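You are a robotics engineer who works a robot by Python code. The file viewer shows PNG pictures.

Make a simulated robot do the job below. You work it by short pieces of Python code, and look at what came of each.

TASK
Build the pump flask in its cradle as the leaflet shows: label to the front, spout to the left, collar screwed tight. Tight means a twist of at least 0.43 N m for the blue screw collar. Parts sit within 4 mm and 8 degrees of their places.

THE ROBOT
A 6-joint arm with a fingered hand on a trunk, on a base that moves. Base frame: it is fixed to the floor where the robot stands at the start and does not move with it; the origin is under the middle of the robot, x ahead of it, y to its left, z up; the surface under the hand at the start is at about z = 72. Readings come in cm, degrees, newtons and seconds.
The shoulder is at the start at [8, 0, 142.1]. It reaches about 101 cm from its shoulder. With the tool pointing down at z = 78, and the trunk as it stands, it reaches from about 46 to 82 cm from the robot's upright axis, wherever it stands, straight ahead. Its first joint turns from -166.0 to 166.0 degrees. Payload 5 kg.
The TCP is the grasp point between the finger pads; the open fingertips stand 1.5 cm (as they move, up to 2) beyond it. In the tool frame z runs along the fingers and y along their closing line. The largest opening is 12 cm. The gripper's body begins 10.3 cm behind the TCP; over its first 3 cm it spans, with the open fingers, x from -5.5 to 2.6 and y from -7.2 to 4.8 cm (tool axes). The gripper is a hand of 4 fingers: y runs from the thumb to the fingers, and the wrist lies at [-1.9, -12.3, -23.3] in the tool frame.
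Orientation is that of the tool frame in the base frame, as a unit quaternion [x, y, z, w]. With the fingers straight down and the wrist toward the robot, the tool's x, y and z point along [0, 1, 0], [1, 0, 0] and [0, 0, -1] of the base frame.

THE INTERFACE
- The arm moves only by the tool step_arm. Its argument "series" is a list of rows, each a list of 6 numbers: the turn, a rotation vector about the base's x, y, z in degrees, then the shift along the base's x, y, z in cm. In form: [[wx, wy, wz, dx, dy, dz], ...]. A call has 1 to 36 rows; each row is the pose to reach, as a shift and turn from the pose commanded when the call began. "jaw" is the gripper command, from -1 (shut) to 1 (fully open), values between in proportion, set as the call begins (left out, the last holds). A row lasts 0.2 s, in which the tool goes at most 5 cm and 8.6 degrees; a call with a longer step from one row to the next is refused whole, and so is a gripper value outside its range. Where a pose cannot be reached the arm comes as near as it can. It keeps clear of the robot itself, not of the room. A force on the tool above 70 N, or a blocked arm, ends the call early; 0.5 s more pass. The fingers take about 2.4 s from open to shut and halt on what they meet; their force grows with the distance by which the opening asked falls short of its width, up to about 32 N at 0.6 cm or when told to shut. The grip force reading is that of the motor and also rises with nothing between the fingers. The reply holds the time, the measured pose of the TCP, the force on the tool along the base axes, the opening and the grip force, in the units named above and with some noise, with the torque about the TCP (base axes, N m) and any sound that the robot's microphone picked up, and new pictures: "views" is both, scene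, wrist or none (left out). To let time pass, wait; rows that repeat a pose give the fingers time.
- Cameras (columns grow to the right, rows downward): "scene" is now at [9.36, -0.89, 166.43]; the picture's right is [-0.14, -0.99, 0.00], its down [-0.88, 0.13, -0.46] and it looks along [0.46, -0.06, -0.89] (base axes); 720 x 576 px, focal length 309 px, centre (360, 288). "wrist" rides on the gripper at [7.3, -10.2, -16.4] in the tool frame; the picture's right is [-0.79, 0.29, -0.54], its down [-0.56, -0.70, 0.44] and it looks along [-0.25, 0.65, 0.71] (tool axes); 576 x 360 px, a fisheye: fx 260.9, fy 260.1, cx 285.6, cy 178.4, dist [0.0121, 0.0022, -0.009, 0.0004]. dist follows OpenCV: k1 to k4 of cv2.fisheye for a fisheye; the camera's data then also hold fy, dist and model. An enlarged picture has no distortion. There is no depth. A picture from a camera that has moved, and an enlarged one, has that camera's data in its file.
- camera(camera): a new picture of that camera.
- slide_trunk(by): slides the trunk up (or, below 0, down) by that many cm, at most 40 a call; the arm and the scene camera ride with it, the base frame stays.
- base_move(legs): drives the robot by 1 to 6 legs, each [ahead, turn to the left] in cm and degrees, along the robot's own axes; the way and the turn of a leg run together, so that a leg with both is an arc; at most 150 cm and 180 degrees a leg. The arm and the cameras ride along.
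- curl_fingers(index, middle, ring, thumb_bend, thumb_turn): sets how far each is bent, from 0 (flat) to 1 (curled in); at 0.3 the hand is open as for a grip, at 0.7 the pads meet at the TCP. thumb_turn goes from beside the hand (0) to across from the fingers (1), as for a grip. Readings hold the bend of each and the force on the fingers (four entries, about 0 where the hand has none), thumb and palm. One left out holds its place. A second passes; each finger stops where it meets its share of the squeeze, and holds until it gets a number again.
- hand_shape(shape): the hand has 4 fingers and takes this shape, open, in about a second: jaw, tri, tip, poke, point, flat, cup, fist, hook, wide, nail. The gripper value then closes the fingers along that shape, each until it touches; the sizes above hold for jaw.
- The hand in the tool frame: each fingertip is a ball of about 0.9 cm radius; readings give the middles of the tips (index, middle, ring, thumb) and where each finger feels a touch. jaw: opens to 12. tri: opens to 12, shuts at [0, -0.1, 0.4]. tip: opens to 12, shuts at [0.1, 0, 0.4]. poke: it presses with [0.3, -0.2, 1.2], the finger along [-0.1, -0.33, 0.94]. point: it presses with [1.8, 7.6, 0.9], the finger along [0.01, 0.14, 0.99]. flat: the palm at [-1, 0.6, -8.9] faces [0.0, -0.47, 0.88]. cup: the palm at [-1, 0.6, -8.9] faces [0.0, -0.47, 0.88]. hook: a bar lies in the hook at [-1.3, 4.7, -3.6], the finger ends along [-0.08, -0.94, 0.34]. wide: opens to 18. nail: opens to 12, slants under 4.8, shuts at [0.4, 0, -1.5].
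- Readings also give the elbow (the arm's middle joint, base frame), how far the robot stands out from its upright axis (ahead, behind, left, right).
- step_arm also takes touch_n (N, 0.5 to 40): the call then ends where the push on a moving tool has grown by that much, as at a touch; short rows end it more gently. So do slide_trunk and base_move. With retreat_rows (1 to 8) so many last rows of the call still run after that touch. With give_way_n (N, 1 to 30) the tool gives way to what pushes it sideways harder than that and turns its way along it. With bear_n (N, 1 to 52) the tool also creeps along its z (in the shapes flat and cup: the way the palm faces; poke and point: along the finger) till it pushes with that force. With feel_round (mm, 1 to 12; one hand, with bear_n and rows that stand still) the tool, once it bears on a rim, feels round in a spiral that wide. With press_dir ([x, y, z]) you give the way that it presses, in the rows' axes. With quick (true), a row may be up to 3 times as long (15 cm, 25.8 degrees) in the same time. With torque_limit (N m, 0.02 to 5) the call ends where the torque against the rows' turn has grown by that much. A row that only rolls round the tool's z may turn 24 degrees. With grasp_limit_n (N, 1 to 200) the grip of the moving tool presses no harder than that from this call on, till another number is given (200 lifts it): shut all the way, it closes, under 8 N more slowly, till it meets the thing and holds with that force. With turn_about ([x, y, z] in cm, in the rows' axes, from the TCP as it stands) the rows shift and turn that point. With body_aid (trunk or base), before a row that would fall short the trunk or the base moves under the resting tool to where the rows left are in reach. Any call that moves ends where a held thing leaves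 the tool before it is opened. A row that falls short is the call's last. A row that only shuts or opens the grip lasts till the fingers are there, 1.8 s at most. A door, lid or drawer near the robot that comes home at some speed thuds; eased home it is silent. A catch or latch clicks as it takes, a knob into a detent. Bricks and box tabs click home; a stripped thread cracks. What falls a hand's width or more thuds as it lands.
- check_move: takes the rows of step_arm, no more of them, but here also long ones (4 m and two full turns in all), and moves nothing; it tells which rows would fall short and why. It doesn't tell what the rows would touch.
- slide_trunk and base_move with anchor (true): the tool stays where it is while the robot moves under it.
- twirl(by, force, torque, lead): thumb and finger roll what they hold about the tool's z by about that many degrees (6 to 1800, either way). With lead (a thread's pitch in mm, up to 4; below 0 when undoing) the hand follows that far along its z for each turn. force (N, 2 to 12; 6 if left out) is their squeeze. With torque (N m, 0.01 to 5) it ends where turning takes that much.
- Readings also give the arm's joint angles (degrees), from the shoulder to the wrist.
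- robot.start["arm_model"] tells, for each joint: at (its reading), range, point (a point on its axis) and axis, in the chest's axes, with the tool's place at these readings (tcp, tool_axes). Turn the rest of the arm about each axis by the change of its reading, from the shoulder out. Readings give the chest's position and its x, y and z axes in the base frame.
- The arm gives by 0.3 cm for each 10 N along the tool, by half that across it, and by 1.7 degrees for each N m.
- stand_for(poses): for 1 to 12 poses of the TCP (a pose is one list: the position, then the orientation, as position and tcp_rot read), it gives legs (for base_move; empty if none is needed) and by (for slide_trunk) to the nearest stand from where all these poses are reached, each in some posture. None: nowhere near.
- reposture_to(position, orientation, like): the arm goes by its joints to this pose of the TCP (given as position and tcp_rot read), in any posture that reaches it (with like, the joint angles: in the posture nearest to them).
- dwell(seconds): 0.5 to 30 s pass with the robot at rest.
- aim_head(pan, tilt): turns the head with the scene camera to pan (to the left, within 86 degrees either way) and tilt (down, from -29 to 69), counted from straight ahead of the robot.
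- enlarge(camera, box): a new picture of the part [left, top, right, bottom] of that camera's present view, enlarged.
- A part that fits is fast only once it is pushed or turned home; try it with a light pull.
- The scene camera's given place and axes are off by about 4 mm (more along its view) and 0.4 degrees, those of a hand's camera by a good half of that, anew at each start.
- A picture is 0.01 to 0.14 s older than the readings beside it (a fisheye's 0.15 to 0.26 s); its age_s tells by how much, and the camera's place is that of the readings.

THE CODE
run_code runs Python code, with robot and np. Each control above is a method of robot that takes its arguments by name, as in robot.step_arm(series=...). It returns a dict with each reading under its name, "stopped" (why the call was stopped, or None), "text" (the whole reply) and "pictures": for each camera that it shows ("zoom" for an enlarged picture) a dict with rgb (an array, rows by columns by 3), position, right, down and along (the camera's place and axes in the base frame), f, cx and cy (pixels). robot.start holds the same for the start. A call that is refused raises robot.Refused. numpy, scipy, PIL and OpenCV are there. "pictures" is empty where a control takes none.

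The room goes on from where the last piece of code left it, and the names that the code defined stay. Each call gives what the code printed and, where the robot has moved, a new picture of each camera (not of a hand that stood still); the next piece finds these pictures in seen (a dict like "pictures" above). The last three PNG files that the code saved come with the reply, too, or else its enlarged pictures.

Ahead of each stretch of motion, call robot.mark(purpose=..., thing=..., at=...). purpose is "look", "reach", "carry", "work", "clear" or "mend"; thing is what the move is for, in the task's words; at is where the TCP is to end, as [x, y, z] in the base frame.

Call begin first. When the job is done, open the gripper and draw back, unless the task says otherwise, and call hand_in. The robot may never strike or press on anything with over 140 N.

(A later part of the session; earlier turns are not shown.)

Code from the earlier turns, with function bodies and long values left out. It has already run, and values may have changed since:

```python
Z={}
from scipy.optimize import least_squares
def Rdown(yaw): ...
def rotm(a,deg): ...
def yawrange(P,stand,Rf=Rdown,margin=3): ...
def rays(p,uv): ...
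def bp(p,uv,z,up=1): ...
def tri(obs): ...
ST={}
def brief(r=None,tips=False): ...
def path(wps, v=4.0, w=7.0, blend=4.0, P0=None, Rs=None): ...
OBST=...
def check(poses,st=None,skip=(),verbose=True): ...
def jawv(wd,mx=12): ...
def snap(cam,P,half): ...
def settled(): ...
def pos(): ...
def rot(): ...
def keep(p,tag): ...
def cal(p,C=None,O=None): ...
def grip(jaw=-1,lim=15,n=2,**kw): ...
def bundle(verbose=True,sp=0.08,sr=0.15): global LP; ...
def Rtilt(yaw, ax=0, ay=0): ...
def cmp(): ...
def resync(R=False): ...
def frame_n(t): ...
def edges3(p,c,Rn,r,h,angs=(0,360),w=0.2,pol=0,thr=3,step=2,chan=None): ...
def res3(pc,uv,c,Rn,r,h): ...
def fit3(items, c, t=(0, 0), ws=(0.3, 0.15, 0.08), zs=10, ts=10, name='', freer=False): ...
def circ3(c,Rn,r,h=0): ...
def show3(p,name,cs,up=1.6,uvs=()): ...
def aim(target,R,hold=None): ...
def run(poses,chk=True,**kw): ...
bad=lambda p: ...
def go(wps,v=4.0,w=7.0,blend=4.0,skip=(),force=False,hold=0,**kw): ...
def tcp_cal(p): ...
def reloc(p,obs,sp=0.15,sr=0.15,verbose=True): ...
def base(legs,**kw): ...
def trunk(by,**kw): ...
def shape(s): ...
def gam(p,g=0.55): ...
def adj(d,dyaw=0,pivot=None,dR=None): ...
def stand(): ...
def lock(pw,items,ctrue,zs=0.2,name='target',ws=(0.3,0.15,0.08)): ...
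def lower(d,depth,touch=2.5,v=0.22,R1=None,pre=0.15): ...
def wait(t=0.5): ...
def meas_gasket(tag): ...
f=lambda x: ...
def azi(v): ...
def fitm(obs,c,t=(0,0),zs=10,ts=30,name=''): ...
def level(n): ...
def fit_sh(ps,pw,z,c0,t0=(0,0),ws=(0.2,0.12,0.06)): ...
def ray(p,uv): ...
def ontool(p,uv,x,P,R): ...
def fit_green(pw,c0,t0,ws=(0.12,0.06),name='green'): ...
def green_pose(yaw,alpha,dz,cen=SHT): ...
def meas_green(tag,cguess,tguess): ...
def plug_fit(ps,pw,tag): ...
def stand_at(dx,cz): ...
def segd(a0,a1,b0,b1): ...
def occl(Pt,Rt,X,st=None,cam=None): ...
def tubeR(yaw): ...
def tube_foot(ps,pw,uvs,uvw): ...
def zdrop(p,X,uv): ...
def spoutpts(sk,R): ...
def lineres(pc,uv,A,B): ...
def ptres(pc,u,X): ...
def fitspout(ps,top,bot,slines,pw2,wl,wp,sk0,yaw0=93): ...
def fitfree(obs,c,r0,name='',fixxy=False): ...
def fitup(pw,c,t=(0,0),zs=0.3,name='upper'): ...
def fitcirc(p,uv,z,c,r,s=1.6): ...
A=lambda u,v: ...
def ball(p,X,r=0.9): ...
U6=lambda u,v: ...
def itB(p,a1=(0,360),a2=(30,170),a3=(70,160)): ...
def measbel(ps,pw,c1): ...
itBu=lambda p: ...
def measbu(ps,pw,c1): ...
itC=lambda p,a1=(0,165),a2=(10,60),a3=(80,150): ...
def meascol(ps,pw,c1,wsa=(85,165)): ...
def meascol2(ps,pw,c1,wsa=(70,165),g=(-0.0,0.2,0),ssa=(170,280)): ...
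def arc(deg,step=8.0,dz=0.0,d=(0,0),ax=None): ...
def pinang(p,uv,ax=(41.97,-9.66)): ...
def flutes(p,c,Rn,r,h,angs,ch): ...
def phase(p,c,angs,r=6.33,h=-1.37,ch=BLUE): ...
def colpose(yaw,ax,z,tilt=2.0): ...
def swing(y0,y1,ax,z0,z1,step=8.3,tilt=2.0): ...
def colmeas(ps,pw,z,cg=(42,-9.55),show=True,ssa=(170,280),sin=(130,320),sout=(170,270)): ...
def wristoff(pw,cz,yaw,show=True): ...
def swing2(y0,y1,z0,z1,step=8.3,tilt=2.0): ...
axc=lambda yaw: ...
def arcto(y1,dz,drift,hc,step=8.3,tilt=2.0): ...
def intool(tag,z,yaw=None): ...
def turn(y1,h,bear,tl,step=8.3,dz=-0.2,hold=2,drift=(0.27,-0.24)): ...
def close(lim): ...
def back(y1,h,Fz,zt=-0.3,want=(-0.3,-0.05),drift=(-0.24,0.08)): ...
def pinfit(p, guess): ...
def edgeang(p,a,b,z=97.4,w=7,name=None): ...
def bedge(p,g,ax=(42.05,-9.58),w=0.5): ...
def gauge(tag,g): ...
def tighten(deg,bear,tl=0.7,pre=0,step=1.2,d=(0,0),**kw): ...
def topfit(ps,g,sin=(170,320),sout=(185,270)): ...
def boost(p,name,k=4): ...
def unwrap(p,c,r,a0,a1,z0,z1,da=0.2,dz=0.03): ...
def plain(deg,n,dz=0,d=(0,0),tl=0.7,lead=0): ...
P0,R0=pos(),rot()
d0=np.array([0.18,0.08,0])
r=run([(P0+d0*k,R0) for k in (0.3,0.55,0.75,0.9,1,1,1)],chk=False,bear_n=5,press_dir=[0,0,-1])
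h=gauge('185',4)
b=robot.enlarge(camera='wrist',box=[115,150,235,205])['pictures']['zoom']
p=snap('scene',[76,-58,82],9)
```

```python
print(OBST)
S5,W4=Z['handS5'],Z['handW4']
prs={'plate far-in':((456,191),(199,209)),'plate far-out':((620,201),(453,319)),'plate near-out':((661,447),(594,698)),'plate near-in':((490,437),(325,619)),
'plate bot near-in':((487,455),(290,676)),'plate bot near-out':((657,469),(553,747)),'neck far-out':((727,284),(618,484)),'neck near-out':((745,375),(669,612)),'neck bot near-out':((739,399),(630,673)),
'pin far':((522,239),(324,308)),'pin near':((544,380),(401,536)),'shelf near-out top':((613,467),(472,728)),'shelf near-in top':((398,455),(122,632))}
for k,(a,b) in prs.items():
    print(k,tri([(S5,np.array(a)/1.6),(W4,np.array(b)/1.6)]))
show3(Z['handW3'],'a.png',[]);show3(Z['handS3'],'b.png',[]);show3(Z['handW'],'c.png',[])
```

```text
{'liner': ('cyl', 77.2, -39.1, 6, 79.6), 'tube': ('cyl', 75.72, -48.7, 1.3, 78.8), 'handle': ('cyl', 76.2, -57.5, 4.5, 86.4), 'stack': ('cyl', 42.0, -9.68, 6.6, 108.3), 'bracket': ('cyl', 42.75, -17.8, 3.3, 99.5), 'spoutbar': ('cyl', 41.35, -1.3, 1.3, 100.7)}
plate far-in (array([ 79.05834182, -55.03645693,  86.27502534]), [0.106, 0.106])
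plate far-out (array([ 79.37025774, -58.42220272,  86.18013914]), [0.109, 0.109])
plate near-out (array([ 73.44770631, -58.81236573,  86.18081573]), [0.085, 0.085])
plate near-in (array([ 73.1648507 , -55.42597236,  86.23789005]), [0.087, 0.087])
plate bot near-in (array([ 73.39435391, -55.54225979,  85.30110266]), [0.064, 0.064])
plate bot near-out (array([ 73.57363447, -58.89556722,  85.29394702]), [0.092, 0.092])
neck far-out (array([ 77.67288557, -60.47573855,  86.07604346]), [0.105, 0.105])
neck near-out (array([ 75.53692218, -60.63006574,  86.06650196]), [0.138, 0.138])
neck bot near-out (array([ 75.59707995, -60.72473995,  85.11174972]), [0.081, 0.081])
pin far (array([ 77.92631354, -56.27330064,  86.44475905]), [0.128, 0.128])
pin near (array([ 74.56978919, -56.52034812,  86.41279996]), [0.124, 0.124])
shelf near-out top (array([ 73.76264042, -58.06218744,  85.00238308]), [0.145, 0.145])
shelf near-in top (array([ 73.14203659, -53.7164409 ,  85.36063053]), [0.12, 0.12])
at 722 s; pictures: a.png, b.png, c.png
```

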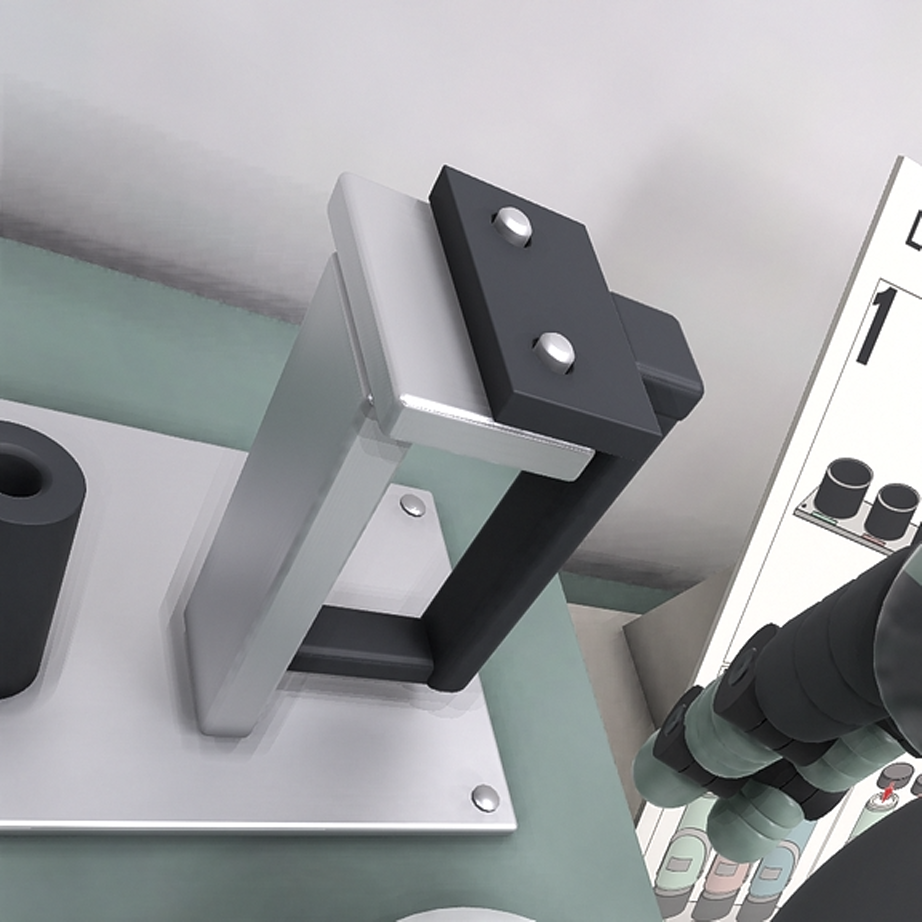

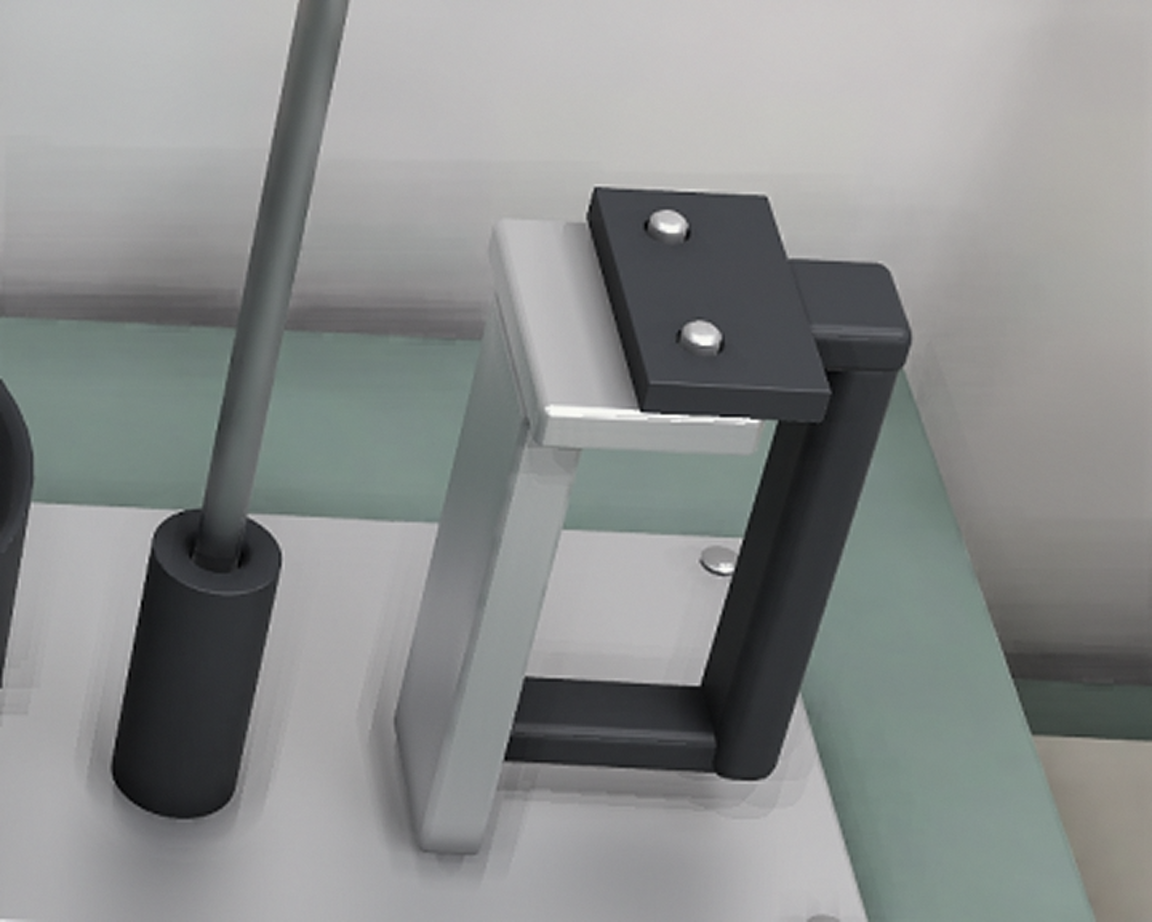

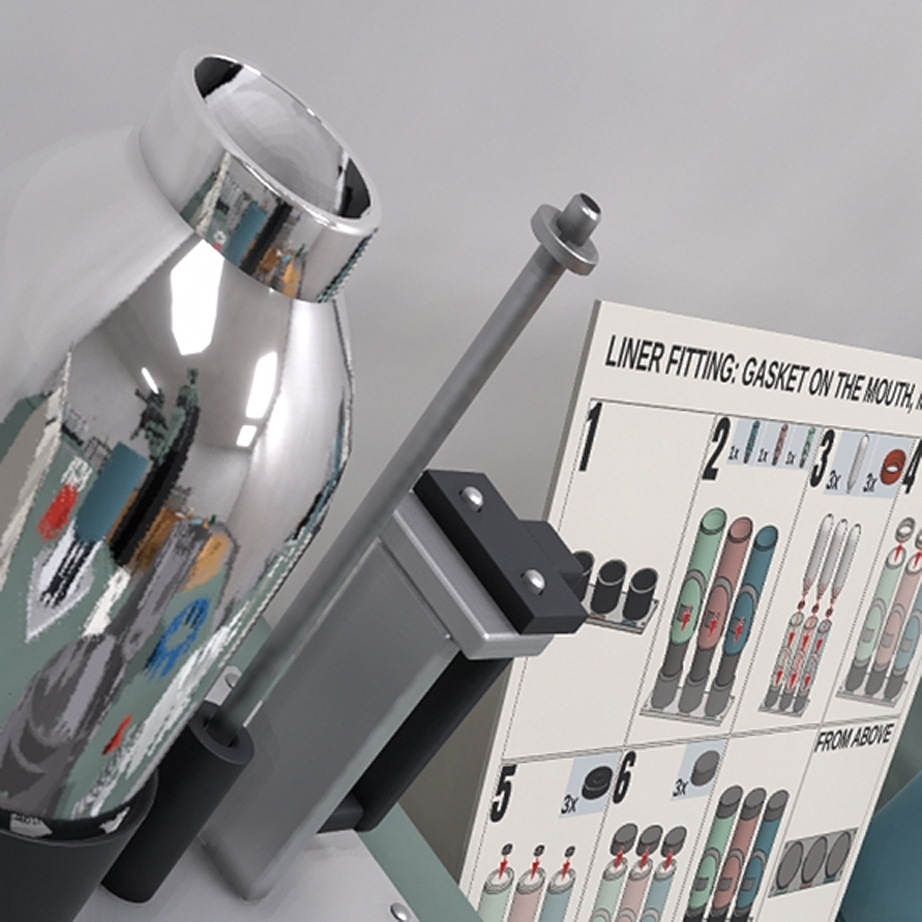

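```python
S3=Z['handS3'];W3=Z['handW3']
obsH={'fi':[(S5,(456,191)),(S3,(595,187)),(W4,(199,209)),(W3,(444,165))],
'fo':[(S5,(620,201)),(S3,(767,197)),(W4,(453,319)),(W3,(584,225))],
'no':[(S5,(661,447)),(S3,(830,392)),(W4,(594,698)),(W3,(660,432))],
'ni':[(S5,(490,437)),(S3,(648,382)),(W4,(325,619)),(W3,(512,390))],
'bni':[(S5,(487,455)),(S3,(643,410)),(W4,(290,676)),(W3,(496,420))],
'bno':[(S5,(657,469)),(S3,(824,420)),(W4,(553,747))],
'pf':[(S5,(522,239)),(S3,(668,222)),(W4,(324,308)),(W3,(513,221))],
'pn':[(S5,(544,380)),(S3,(702,333)),(W4,(401,536)),(W3,(555,347))],
'barbot':[(S5,(612,708)),(S3,(745,778)),(W3,(447,690))],
'footjoint':[(S5,(584,698)),(S3,(716,769)),(W3,(431,681))]}
def bundle(obs,free):
    keys=list(obs);X0=np.array([tri([(p,np.array(u)/1.6) for p,u in obs[k]])[0] for k in keys])
    def f(x):
        X=x[:3*len(keys)].reshape(-1,3);O=x[3*len(keys):].reshape(-1,3);res=[]
        for i,k in enumerate(keys):
            for p,u in obs[k]:
                pc=cal(p);d=rays(pc,np.array(u)/1.6)[0];o=pc['position'].copy()
                for j,q in enumerate(free):
                    if q is p: o=o+O[j]
                v=X[i]-o;res.append(v-d*(v@d))
        return np.r_[np.concatenate(res),O.ravel()*0.1]
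    s=least_squares(f,np.r_[X0.ravel(),np.zeros(3*len(free))],loss='soft_l1',f_scale=0.05)
    print('rms',s.fun.std().round(3),'offsets',s.x[3*len(keys):].round(2));return dict(zip(keys,s.x[:3*len(keys)].reshape(-1,3)))
HB=bundle(obsH,[W4,W3])
for k,v in HB.items(): print(k,v.round(2))
st=stand()
for z in (156,145,138,132,126,120):
    s_=(st[0],st[1],st[2],z)
    print(z,'handle',yawrange(np.array([76.3,-57.4,86.0]),s_),'above',yawrange(np.array([76.3,-57.4,91.0]),s_),'bracket',yawrange(np.array([42.7,-19,98.0]),s_),yawrange(np.array([42.7,-19,104.0]),s_),'cap1',yawrange(np.array([29.55,0.9,73.3]),s_),'cap2',yawrange(np.array([56.6,-50.3,73.3]),s_))
```

```text
rms 0.013 offsets [-0.03 -0.23 -0.01 -0.18 -0.16  0.09]
fi [ 78.92 -55.1   86.38]
fo [ 79.17 -58.44  86.32]
no [ 73.22 -58.78  86.39]
ni [ 72.93 -55.43  86.45]
bni [ 73.07 -55.52  85.63]
bno [ 73.31 -58.86  85.56]
pf [ 77.76 -56.32  86.56]
pn [ 74.37 -56.54  86.58]
barbot [ 75.14 -59.97  74.5 ]
footjoint [ 75.19 -59.37  74.67]
156 handle - above - bracket [(-70, 120)] [(-50, 100)] cap1 [(-30, 110)] cap2 -
145 handle - above [(-40, -10)] bracket [(-40, 90)] [(-20, 70)] cap1 [(-90, 170)] cap2 [(-90, 50)]
138 handle [(-50, 0)] above [(-60, 10)] bracket [(-20, 60)] - cap1 [(-180, -150), (-70, 180)] cap2 [(-120, 70)]
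132 handle [(-60, 10)] above [(-70, 20)] bracket - - cap1 [(-40, 150)] cap2 [(-140, 90)]
126 handle [(-70, 20)] above [(-80, 30)] bracket - - cap1 [(-30, 130)] cap2 [(-120, 110)]
120 handle [(-80, 30)] above [(-80, 30)] bracket - - cap1 [(-10, 120)] cap2 [(-100, 80)]
at 722 s; pictures: none, as the robot has not moved
```

```python
S=robot.camera(camera='scene')['pictures']['scene'];S['cam']='scene'
print('table corner',bp(S5,(805,157),72,1.6).round(1),'edge',bp(S5,(960,915),72,1.6).round(1))
print('leaflet2 bottom-left',bp(S,(466,427),72).round(1),'bottom-right',bp(S,(573,434),72).round(1))
print('leaflet2 top-left',tri([(S,np.array([472,356.])),(Z['handW'],np.array([597,299])/1.6)]))
def labelaz(p,uvs,c,r=6.4):
    pc=cal(p);out=[]
    for u in uvs:
        d=rays(pc,np.array(u)/1.6)[0];o=pc['position']-np.array([c[0],c[1],0]);a=d[:2]@d[:2];b=2*o[:2]@d[:2];cc=o[:2]@o[:2]-r*r
        t=(-b-np.sqrt(b*b-4*a*cc))/(2*a);X=o+t*d;out.append((round(np.degrees(np.arctan2(X[1],X[0]))%360,1),round(X[2],1)))
    return out
p2=snap('scene',[41,-11,80],11);keep(p2,'s185b');show3(p2,'a.png',[])
print(labelaz(Z['s176b'],[(241,402),(553,390),(262,480),(571,461)],(42.15,-9.5)))
p3=snap('scene',[80,-64,85],20);show3(p3,'b.png',[])
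```

```text
table corner [[ 92.4 -66.2  72. ]] edge [[ 72.9 -67.5  72. ]]
leaflet2 bottom-left [[ 65.9 -68.3  72. ]] bottom-right [[  68.5 -106.9   72. ]]
leaflet2 top-left (array([ 86.58227981, -69.97543436,  88.02167625]), [0.03, 0.03])
[(np.float64(150.2), np.float64(87.0)), (np.float64(225.3), np.float64(87.7)), (np.float64(142.8), np.float64(80.9)), (np.float64(225.0), np.float64(83.5))]
at 722 s; pictures: a.png, b.png
```

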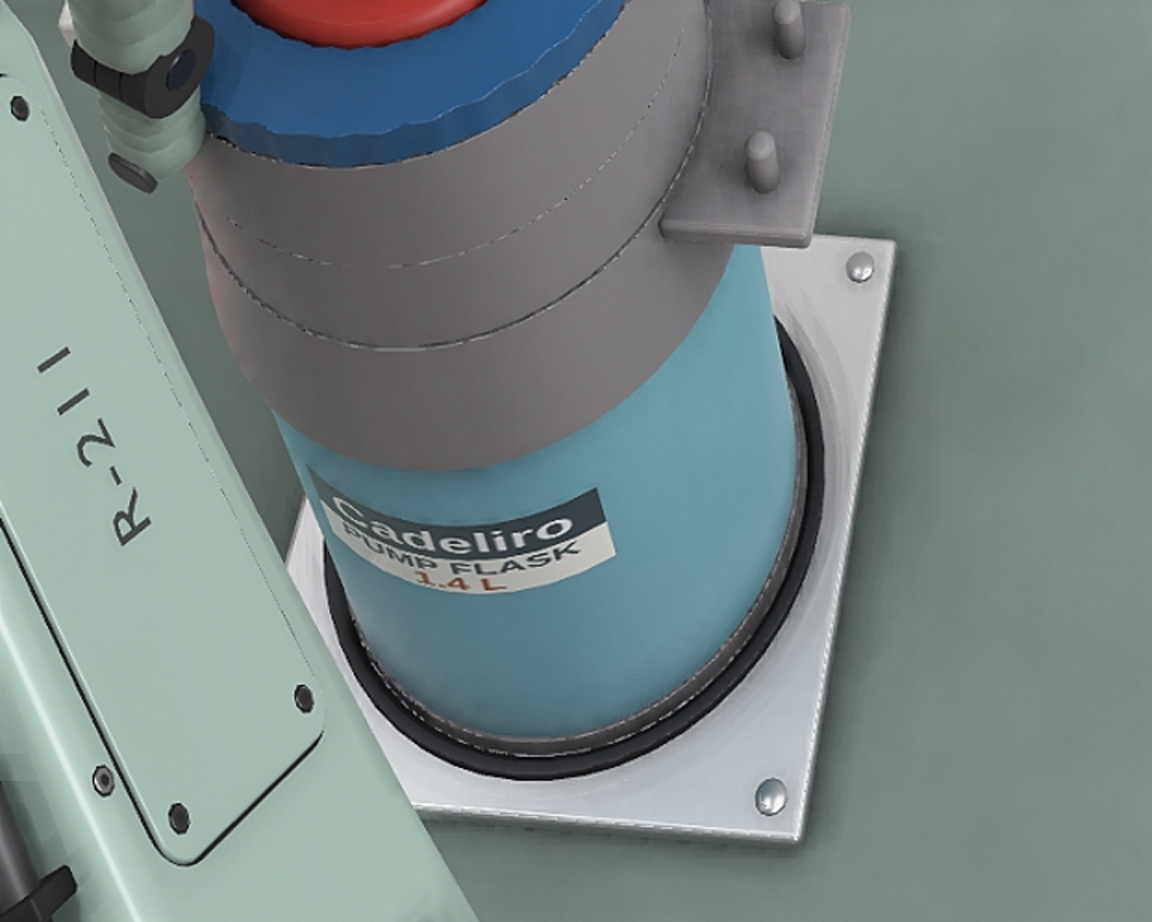

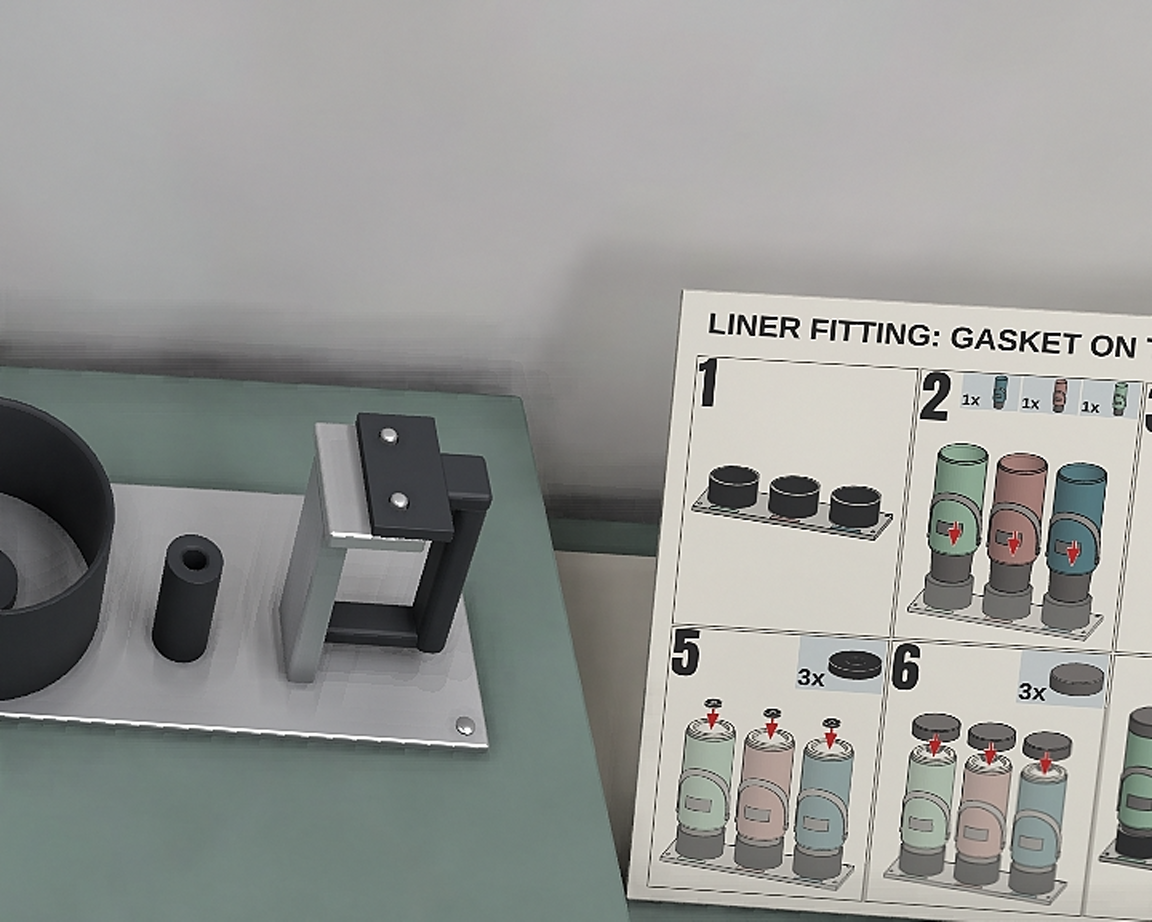

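```python
for rr in (6.2,6.3,6.4): print(rr,labelaz(p2,[(309,465),(597,487),(616,555)],(42.05,-9.57),rr))
resync(R=True)
P0,R0=pos(),rot()
Pup=P0+[0.3,-0.8,5.5]
robot.mark(purpose='clear',thing='blue screw collar',at=[float(x) for x in Pup])
ps_=[(P0+[0,0,0.15],R0)]*3+path([(P0+[0,0,2.5],R0),(Pup,Rdown(-15))],v=1.6,w=4,blend=1.5,P0=P0+[0,0,0.15])
assert check(ps_,skip=('stack',))
r=run(ps_,jaw=jawv(14.4,18),grasp_limit_n=200);brief(r)
r=shape('tri')
ps=snap('scene',[42,-12,102],11);keep(ps,'s186');print(bedge(ps,3.6));c=topfit(ps,(42.1,-9.55))
```

```text
code308:9: RuntimeWarning: invalid value encountered in sqrt
  t=(-b-np.sqrt(b*b-4*a*cc))/(2*a);X=o+t*d;out.append((round(np.degrees(np.arctan2(X[1],X[0]))%360,1),round(X[2],1)))
6.2 [(np.float64(nan), np.float64(nan)), (np.float64(218.8), np.float64(87.0)), (np.float64(218.7), np.float64(82.8))]
6.3 [(np.float64(134.1), np.float64(84.4)), (np.float64(218.7), np.float64(87.3)), (np.float64(218.6), np.float64(83.0))]
6.4 [(np.float64(141.9), np.float64(86.2)), (np.float64(218.6), np.float64(87.5)), (np.float64(218.5), np.float64(83.3))]
n 10 joint margin (np.float64(9.2), 5, [-30.0, 13.0, 0.0, 112.0, -38.0, -106.0, 53.0]) arm clear (np.float64(14.7), 0, 'palm', 'spoutbar') open-finger clear (np.float64(7.3), 2, 'bracket')
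t724.3 p[42.29, -9.79, 112.66] yaw-15.1 zax[-0.5 -0.4] F[-0.1, -1.4, -0.2] T[-0.02, 0.03, 0.0] w14.43 gf0.0 ff[0.1, 0.0, 0.1, 0.0, 0.0, 0.1] stop=None
   > joints allow a turn about the tool's z of: [20.0, -120.0]
t725.2 p[42.28, -9.79, 112.65] yaw-15.4 zax[-0.6 -0.5] F[0.0, 0.7, -0.4] T[0.01, -0.02, 0.02] w11.33 gf0.0 ff[0.0, 0.1, 0.1, 0.0, 0.1, 0.0] stop=None
   tips [[1.14, 6.91, 0.37], [-1.09, 6.98, 0.38], [-3.32, -0.75, -6.19], [0.03, -7.0, 0.16]] bend [0.3, 0.3, 0.93, 0.34, 0.97]
(np.float64(3.75), np.float64(0.006))
collar top c [ 42.044  -9.513 107.7  ] tilt(rx,ry) [0.   0.01] dr -0.0 n 108 [75, 43] rms 0.021
[(np.float64(0.019), 36, np.float64(-1.92)), (np.float64(0.018), 35, np.float64(1.75)), (np.float64(0.017), 37, np.float64(4.35))]
at 725 s; pictures: scene, wrist, a.png
```

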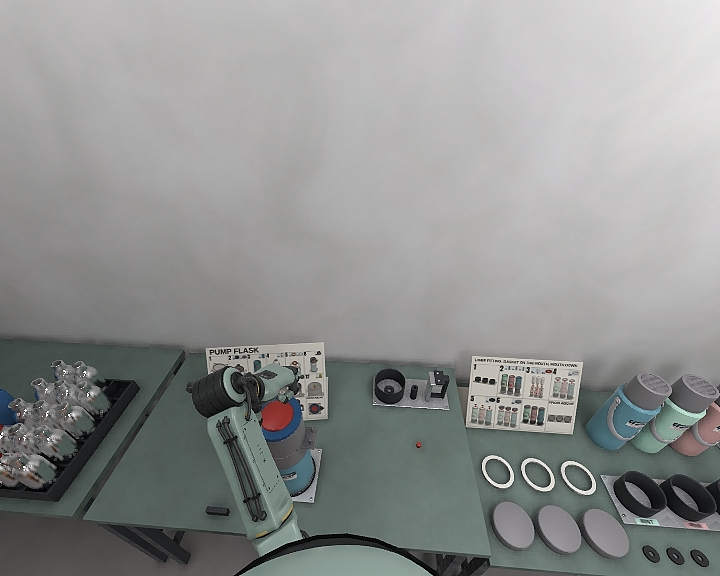

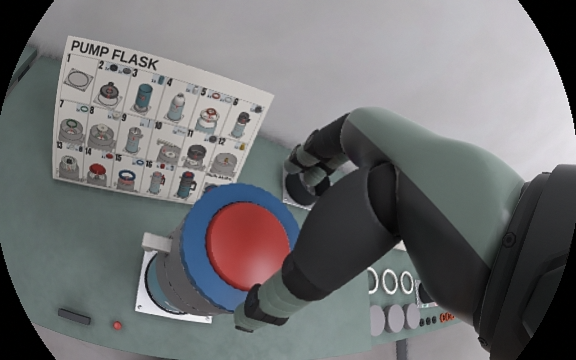

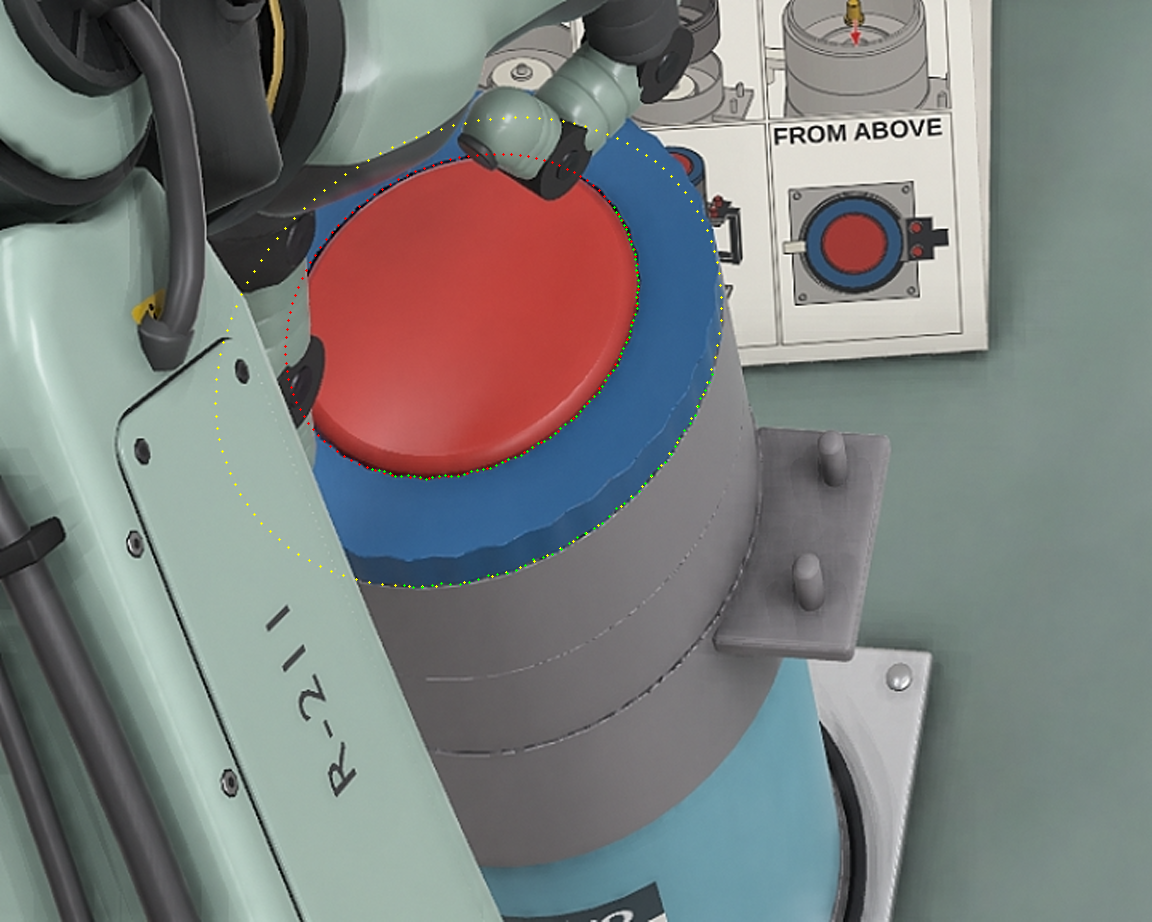

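```python
print('bracket corners',[bp(Z['s186'],u,97.4,1.6).round(2) for u in ((889,435),(854,650))])
OBST['stack']=('cyl',42.05,-9.55,6.6,108.3)
HPc=np.array([76.06,-56.94,86.3]);HYAW=3.2
Rh=Rdown(HYAW);Ph=HPc+Rh@np.array([-0.1,0,0])
resync(R=True)
Pa=np.array([Ph[0],Ph[1],113.2])
robot.mark(purpose='reach',thing='black handle',at=[float(Ph[0]),float(Ph[1]),86.4])
r=go([(Pa,Rh)],v=4.2,w=6,jaw=jawv(8.6))
r=trunk(-23)
r=wait(0.5);brief(r,True)
P,R=settled();print(P.round(2))
ps=snap('scene',HPc,7);pw=snap('wrist',HPc,7);keep(ps,'s187');keep(pw,'w187')
HC_=np.array([HB[k] for k in ('fi','fo','no','ni','pf','pn')])
show3(ps,'a.png',[HC_]);show3(pw,'b.png',[HC_])
```

```text
bracket corners [array([[ 45.48, -18.92,  97.4 ]]), array([[ 39.63, -19.4 ,  97.4 ]])]
n 16 joint margin (np.float64(10.2), 0, [-23.0, 13.0, 0.0, 118.0, -30.0, -105.0, 39.0]) arm clear (np.float64(10.8), 0, 'palm', 'stack') open-finger clear (np.float64(3.1), 1, 'stack')
t731.0 p[76.41, -57.07, 112.97] yaw3.2 zax[-0.1  0.2] F[0.2, -0.2, 0.0] T[-0.03, 0.0, 0.03] w8.58 gf0.0 ff[0.0, 0.1, 0.0, 0.0, 0.1, 0.1] stop=None
   > joints allow a turn about the tool's z of: [70.0, -20.0]
t734.2 p[76.46, -56.87, 90.31] yaw3.1 zax[-0.   0.2] F[0.3, 0.0, -0.4] T[0.0, 0.01, -0.01] w8.58 gf0.2 ff[0.0, 0.0, 0.0, 0.0, 0.0, 0.0] stop=None
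chest [-8.69, -37.95, 132.94]
t734.7 p[76.39, -56.88, 90.2] yaw3.1 zax[-0.   0.2] F[0.7, 0.0, 1.4] T[-0.02, -0.02, 0.02] w8.58 gf0.1 ff[0.0, 0.0, 0.0, 0.0, 0.0, 0.0] stop=None
   > mean force: [0.02, 0.14, 0.06]
t734.7 p[76.39, -56.88, 90.2] yaw3.1 zax[-0.   0.2] F[0.7, 0.0, 1.4] T[-0.02, -0.02, 0.02] w8.58 gf0.1 ff[0.0, 0.0, 0.0, 0.0, 0.0, 0.0] stop=None
   tips [[1.07, 5.25, 0.47], [-1.17, 5.14, 0.34], [-3.29, -0.94, -6.57], [0.01, -5.3, 0.38]] bend [0.41, 0.41, 0.95, 0.41, 0.99]
   > mean force: [0.02, 0.14, 0.06]
[ 76.33 -56.83  90.15]
at 735 s; pictures: scene, wrist, a.png, b.png
```

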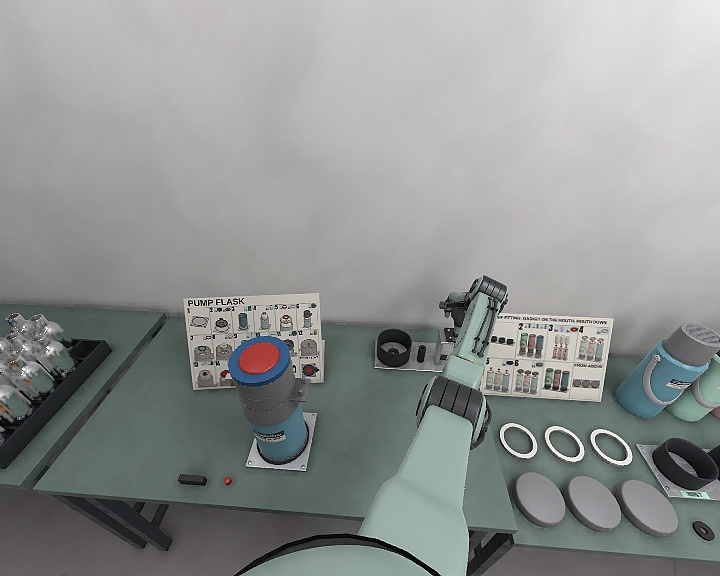

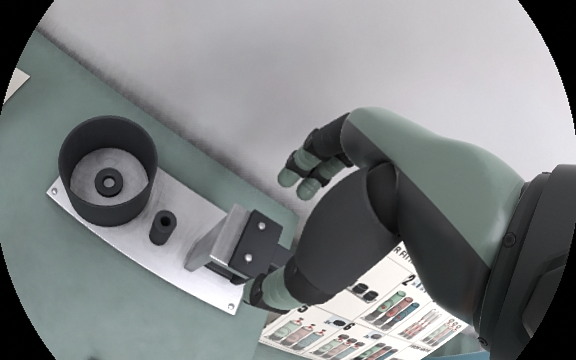

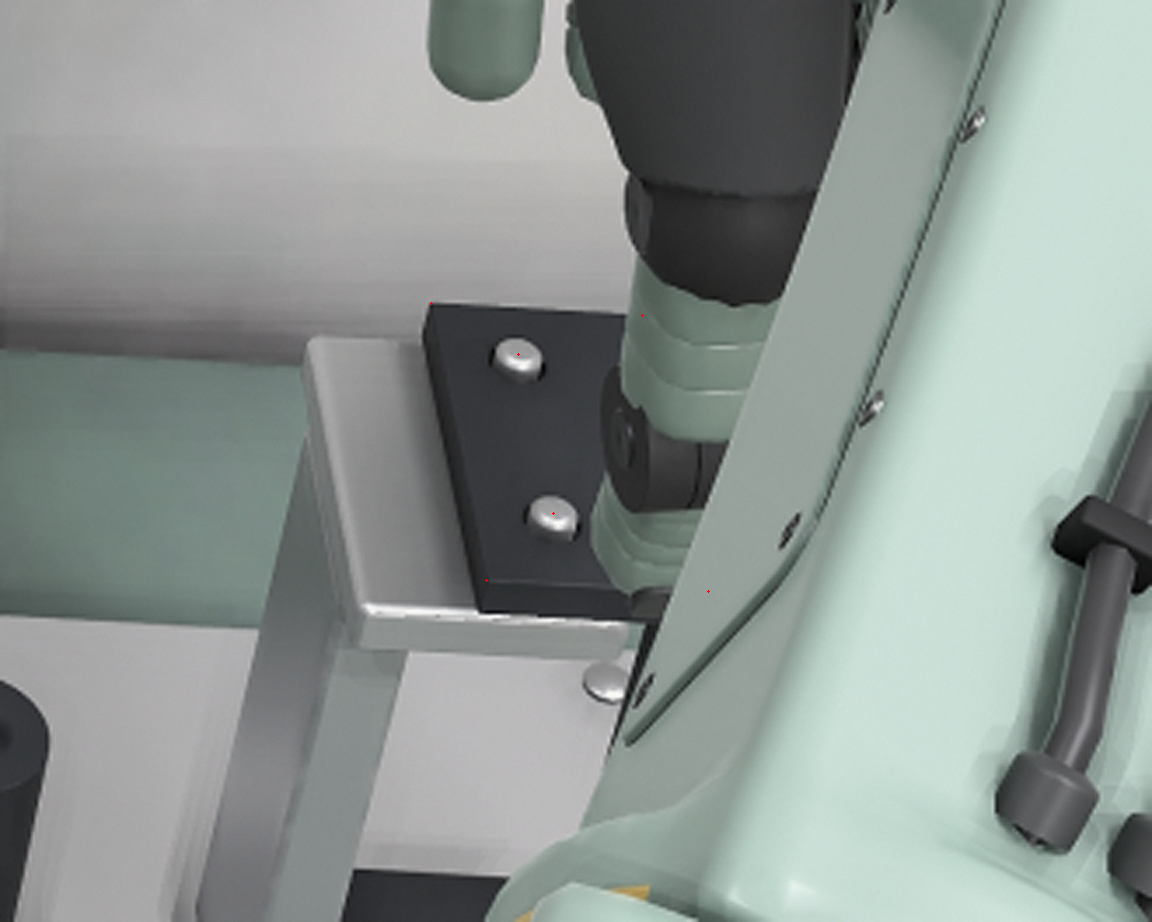

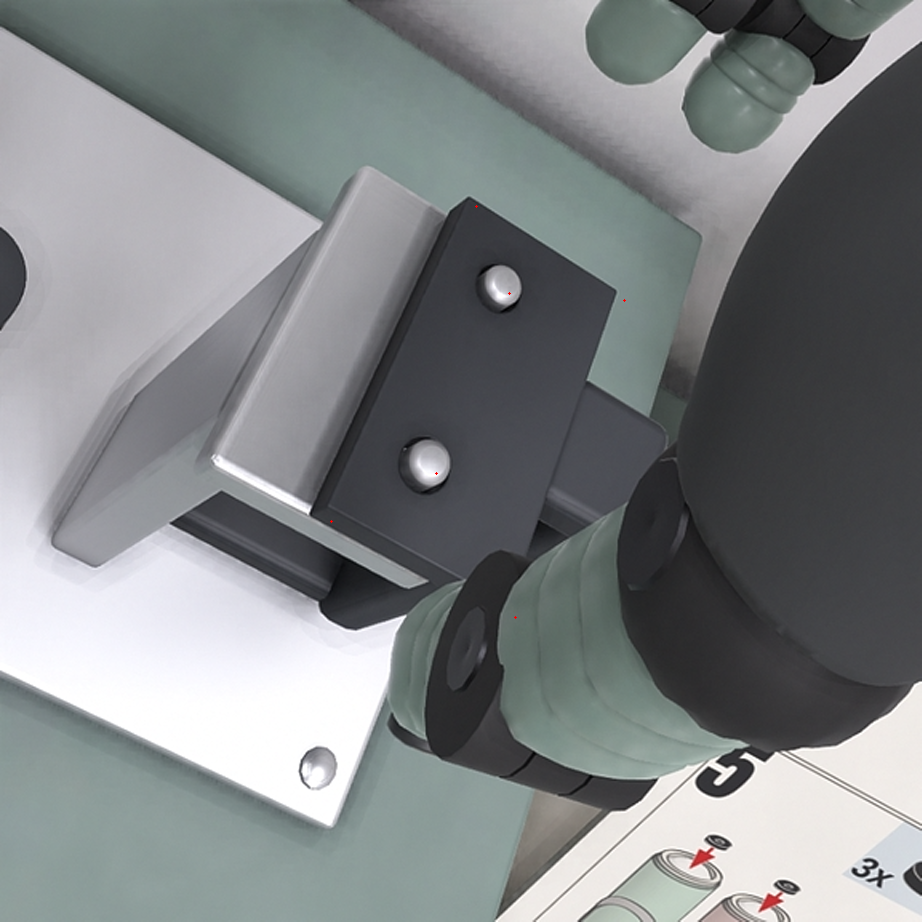

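```python
obsH2={k:list(v) for k,v in obsH.items()}
for k,u in (('fi',(469,196)),('fo',(616,290)),('ni',(327,505)),('bni',(310,514)),('pf',(502,283)),('pn',(430,461))): obsH2[k].append((pw,u))
for k,u in (('fi',(431,303)),('ni',(486,580)),('bni',(481,612)),('pf',(518,354)),('pn',(553,513))): obsH2[k].append((ps,u))
HB=bundle(obsH2,[W4,W3,pw])
for k,v in HB.items(): print(k,v.round(2))
HPc=np.mean([HB[k] for k in ('fi','fo','no','ni')],0);e=(HB['fi']-HB['ni']+HB['fo']-HB['no'])/2;print(HPc.round(2),np.linalg.norm(e).round(2),np.degrees(np.arctan2(e[1],e[0])).round(2))
T_=np.array(ST['fingertips']);TB=P+T_@R.T
print(TB.round(2))
show3(ps,'a.png',[np.vstack([ball(ps,x) for x in TB])]);show3(pw,'b.png',[np.vstack([ball(pw,x) for x in TB])])
```

```text
rms 0.013 offsets [-0.04 -0.22 -0.   -0.18 -0.15  0.09 -0.15 -0.18  0.09]
fi [ 78.93 -55.09  86.37]
fo [ 79.17 -58.43  86.33]
no [ 73.23 -58.78  86.38]
ni [ 72.98 -55.45  86.41]
bni [ 73.02 -55.49  85.66]
bno [ 73.32 -58.86  85.56]
pf [ 77.76 -56.31  86.56]
pn [ 74.37 -56.54  86.57]
barbot [ 75.14 -59.97  74.5 ]
footjoint [ 75.2  -59.37  74.66]
[ 76.08 -56.94  86.37] 5.96 3.38
[[ 81.51 -55.47  89.69]
 [ 81.53 -57.72  89.81]
 [ 75.57 -60.19  96.71]
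 [ 71.04 -57.11  89.76]]
at 735 s; pictures: a.png, b.png
```

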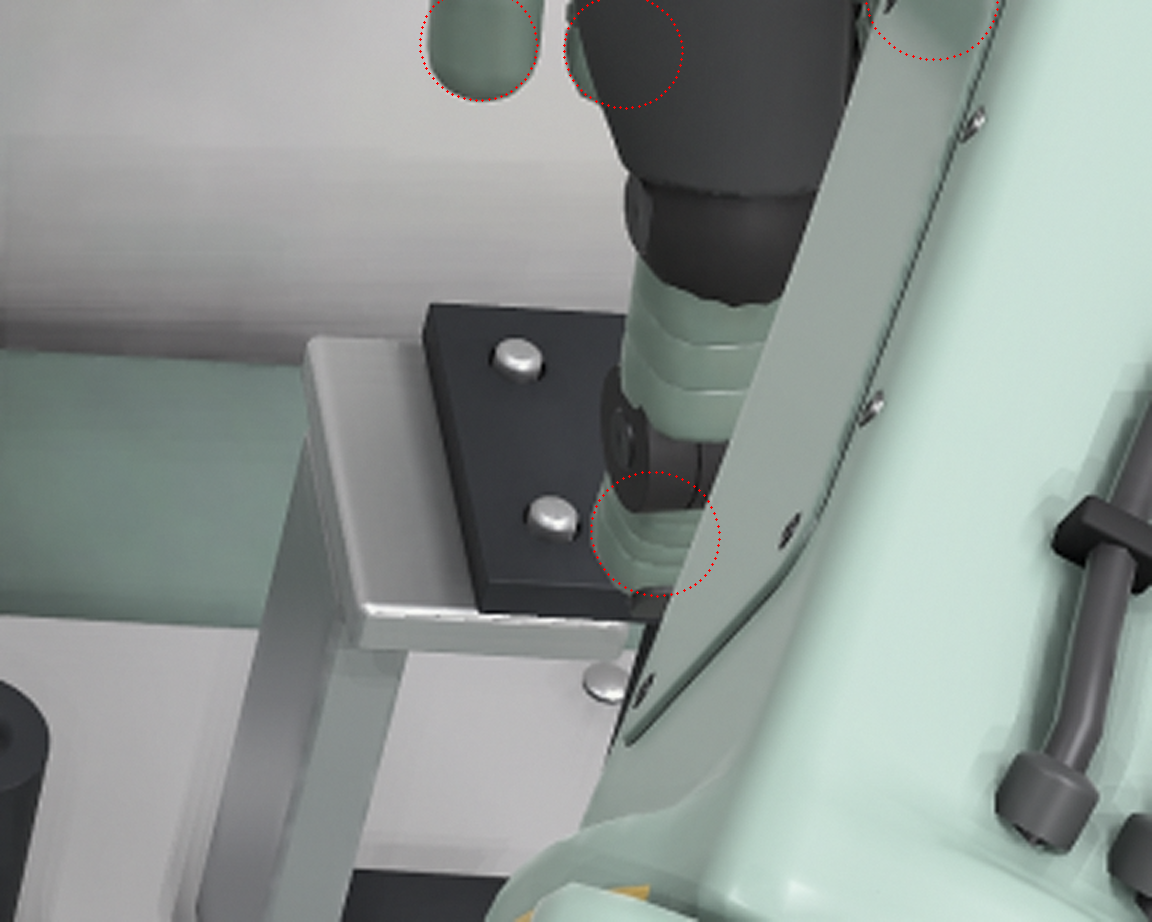

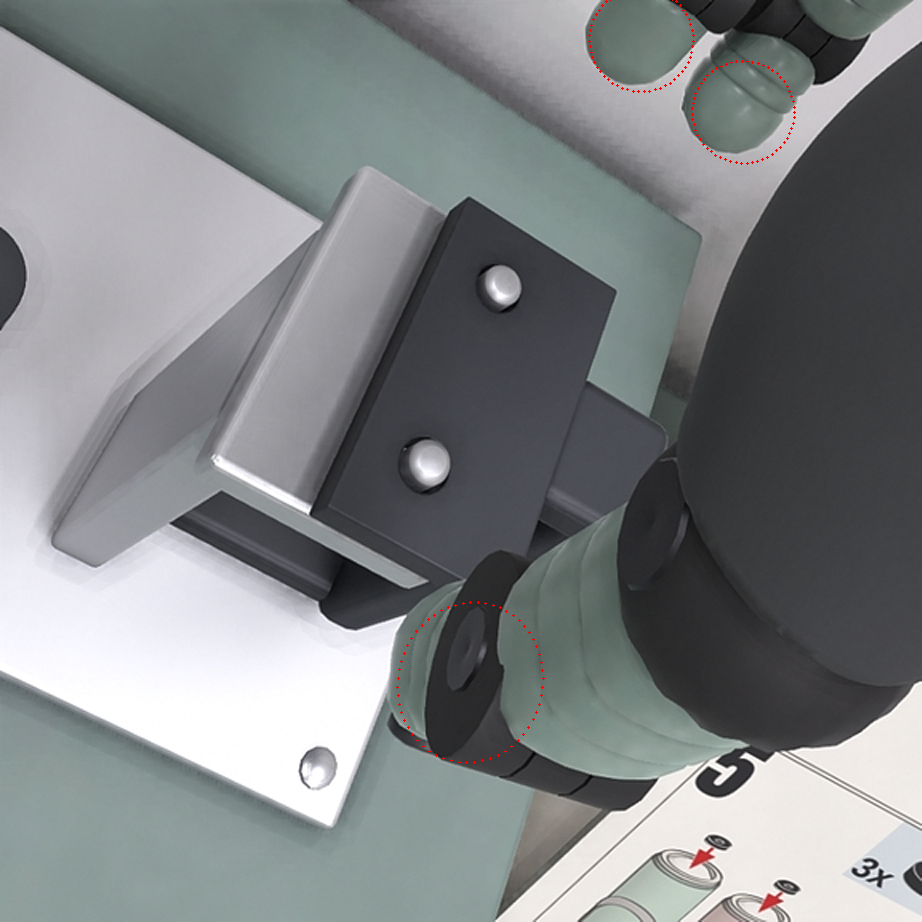

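```python
resync(R=True)
Pg=np.array([76.16,-56.97,86.42]);Rh=Rdown(3.3)
robot.mark(purpose='reach',thing='black handle',at=[float(x) for x in Pg])
r=run(path([(Pg+[0,0,1.5],Rh),(Pg,Rh)],v=0.8,blend=0.8)+[(Pg,Rh)],jaw=jawv(7.6),touch_n=4);brief(r,True)
assert not r['stopped']
r=grip(-1,8,3)
if r['finger forces'][4]<4: r=wait(0.5)
P,R=settled();print(P.round(2))
ps=snap('scene',HPc,7);pw=snap('wrist',HPc,6);keep(ps,'s188');keep(pw,'w188')
HC_=np.array([HB[k] for k in ('fi','fo','no','ni','pf','pn')])
show3(ps,'a.png',[HC_]);show3(pw,'b.png',[HC_])
```

```text
t736.8 p[76.34, -57.04, 86.27] yaw3.2 zax[0.1 0.2] F[0.6, -0.3, -0.2] T[0.03, 0.0, -0.02] w7.6 gf0.0 ff[0.1, 0.0, 0.1, 0.0, 0.0, 0.0] stop=None
   tips [[1.12, 4.67, 0.41], [-1.13, 4.71, 0.42], [-3.31, -0.86, -6.54], [0.02, -4.84, 0.45]] bend [0.45, 0.45, 0.95, 0.44, 0.99]
   > joints allow a turn about the tool's z of: [70.0, -10.0]
t738.9 p[76.36, -57.03, 86.24] yaw3.1 zax[-0.   0.2] F[1.3, 0.0, 0.1] T[-0.02, 0.03, -0.03] w5.58 gf8.0 ff[4.2, 3.8, 0.0, 0.0, 6.9, 0.1] stop=None
   tips [[1.19, 3.63, 0.36], [-1.08, 3.62, 0.29], [-3.39, -0.64, -7.57], [-0.02, -3.9, 0.26]] bend [0.52, 0.52, 1.0, 0.5, 1.0]
   > mean force: [0.75, -0.18, 0.25]
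   > touch: [[1.09, 2.92, 0.54], [-1.1, 2.9, 0.4], -, [0.07, -3.17, 0.33]]
   > joints allow a turn about the tool's z of: [70.0, -10.0]
[ 76.04 -57.01  86.38]
at 739 s; pictures: scene, wrist, a.png, b.png
```

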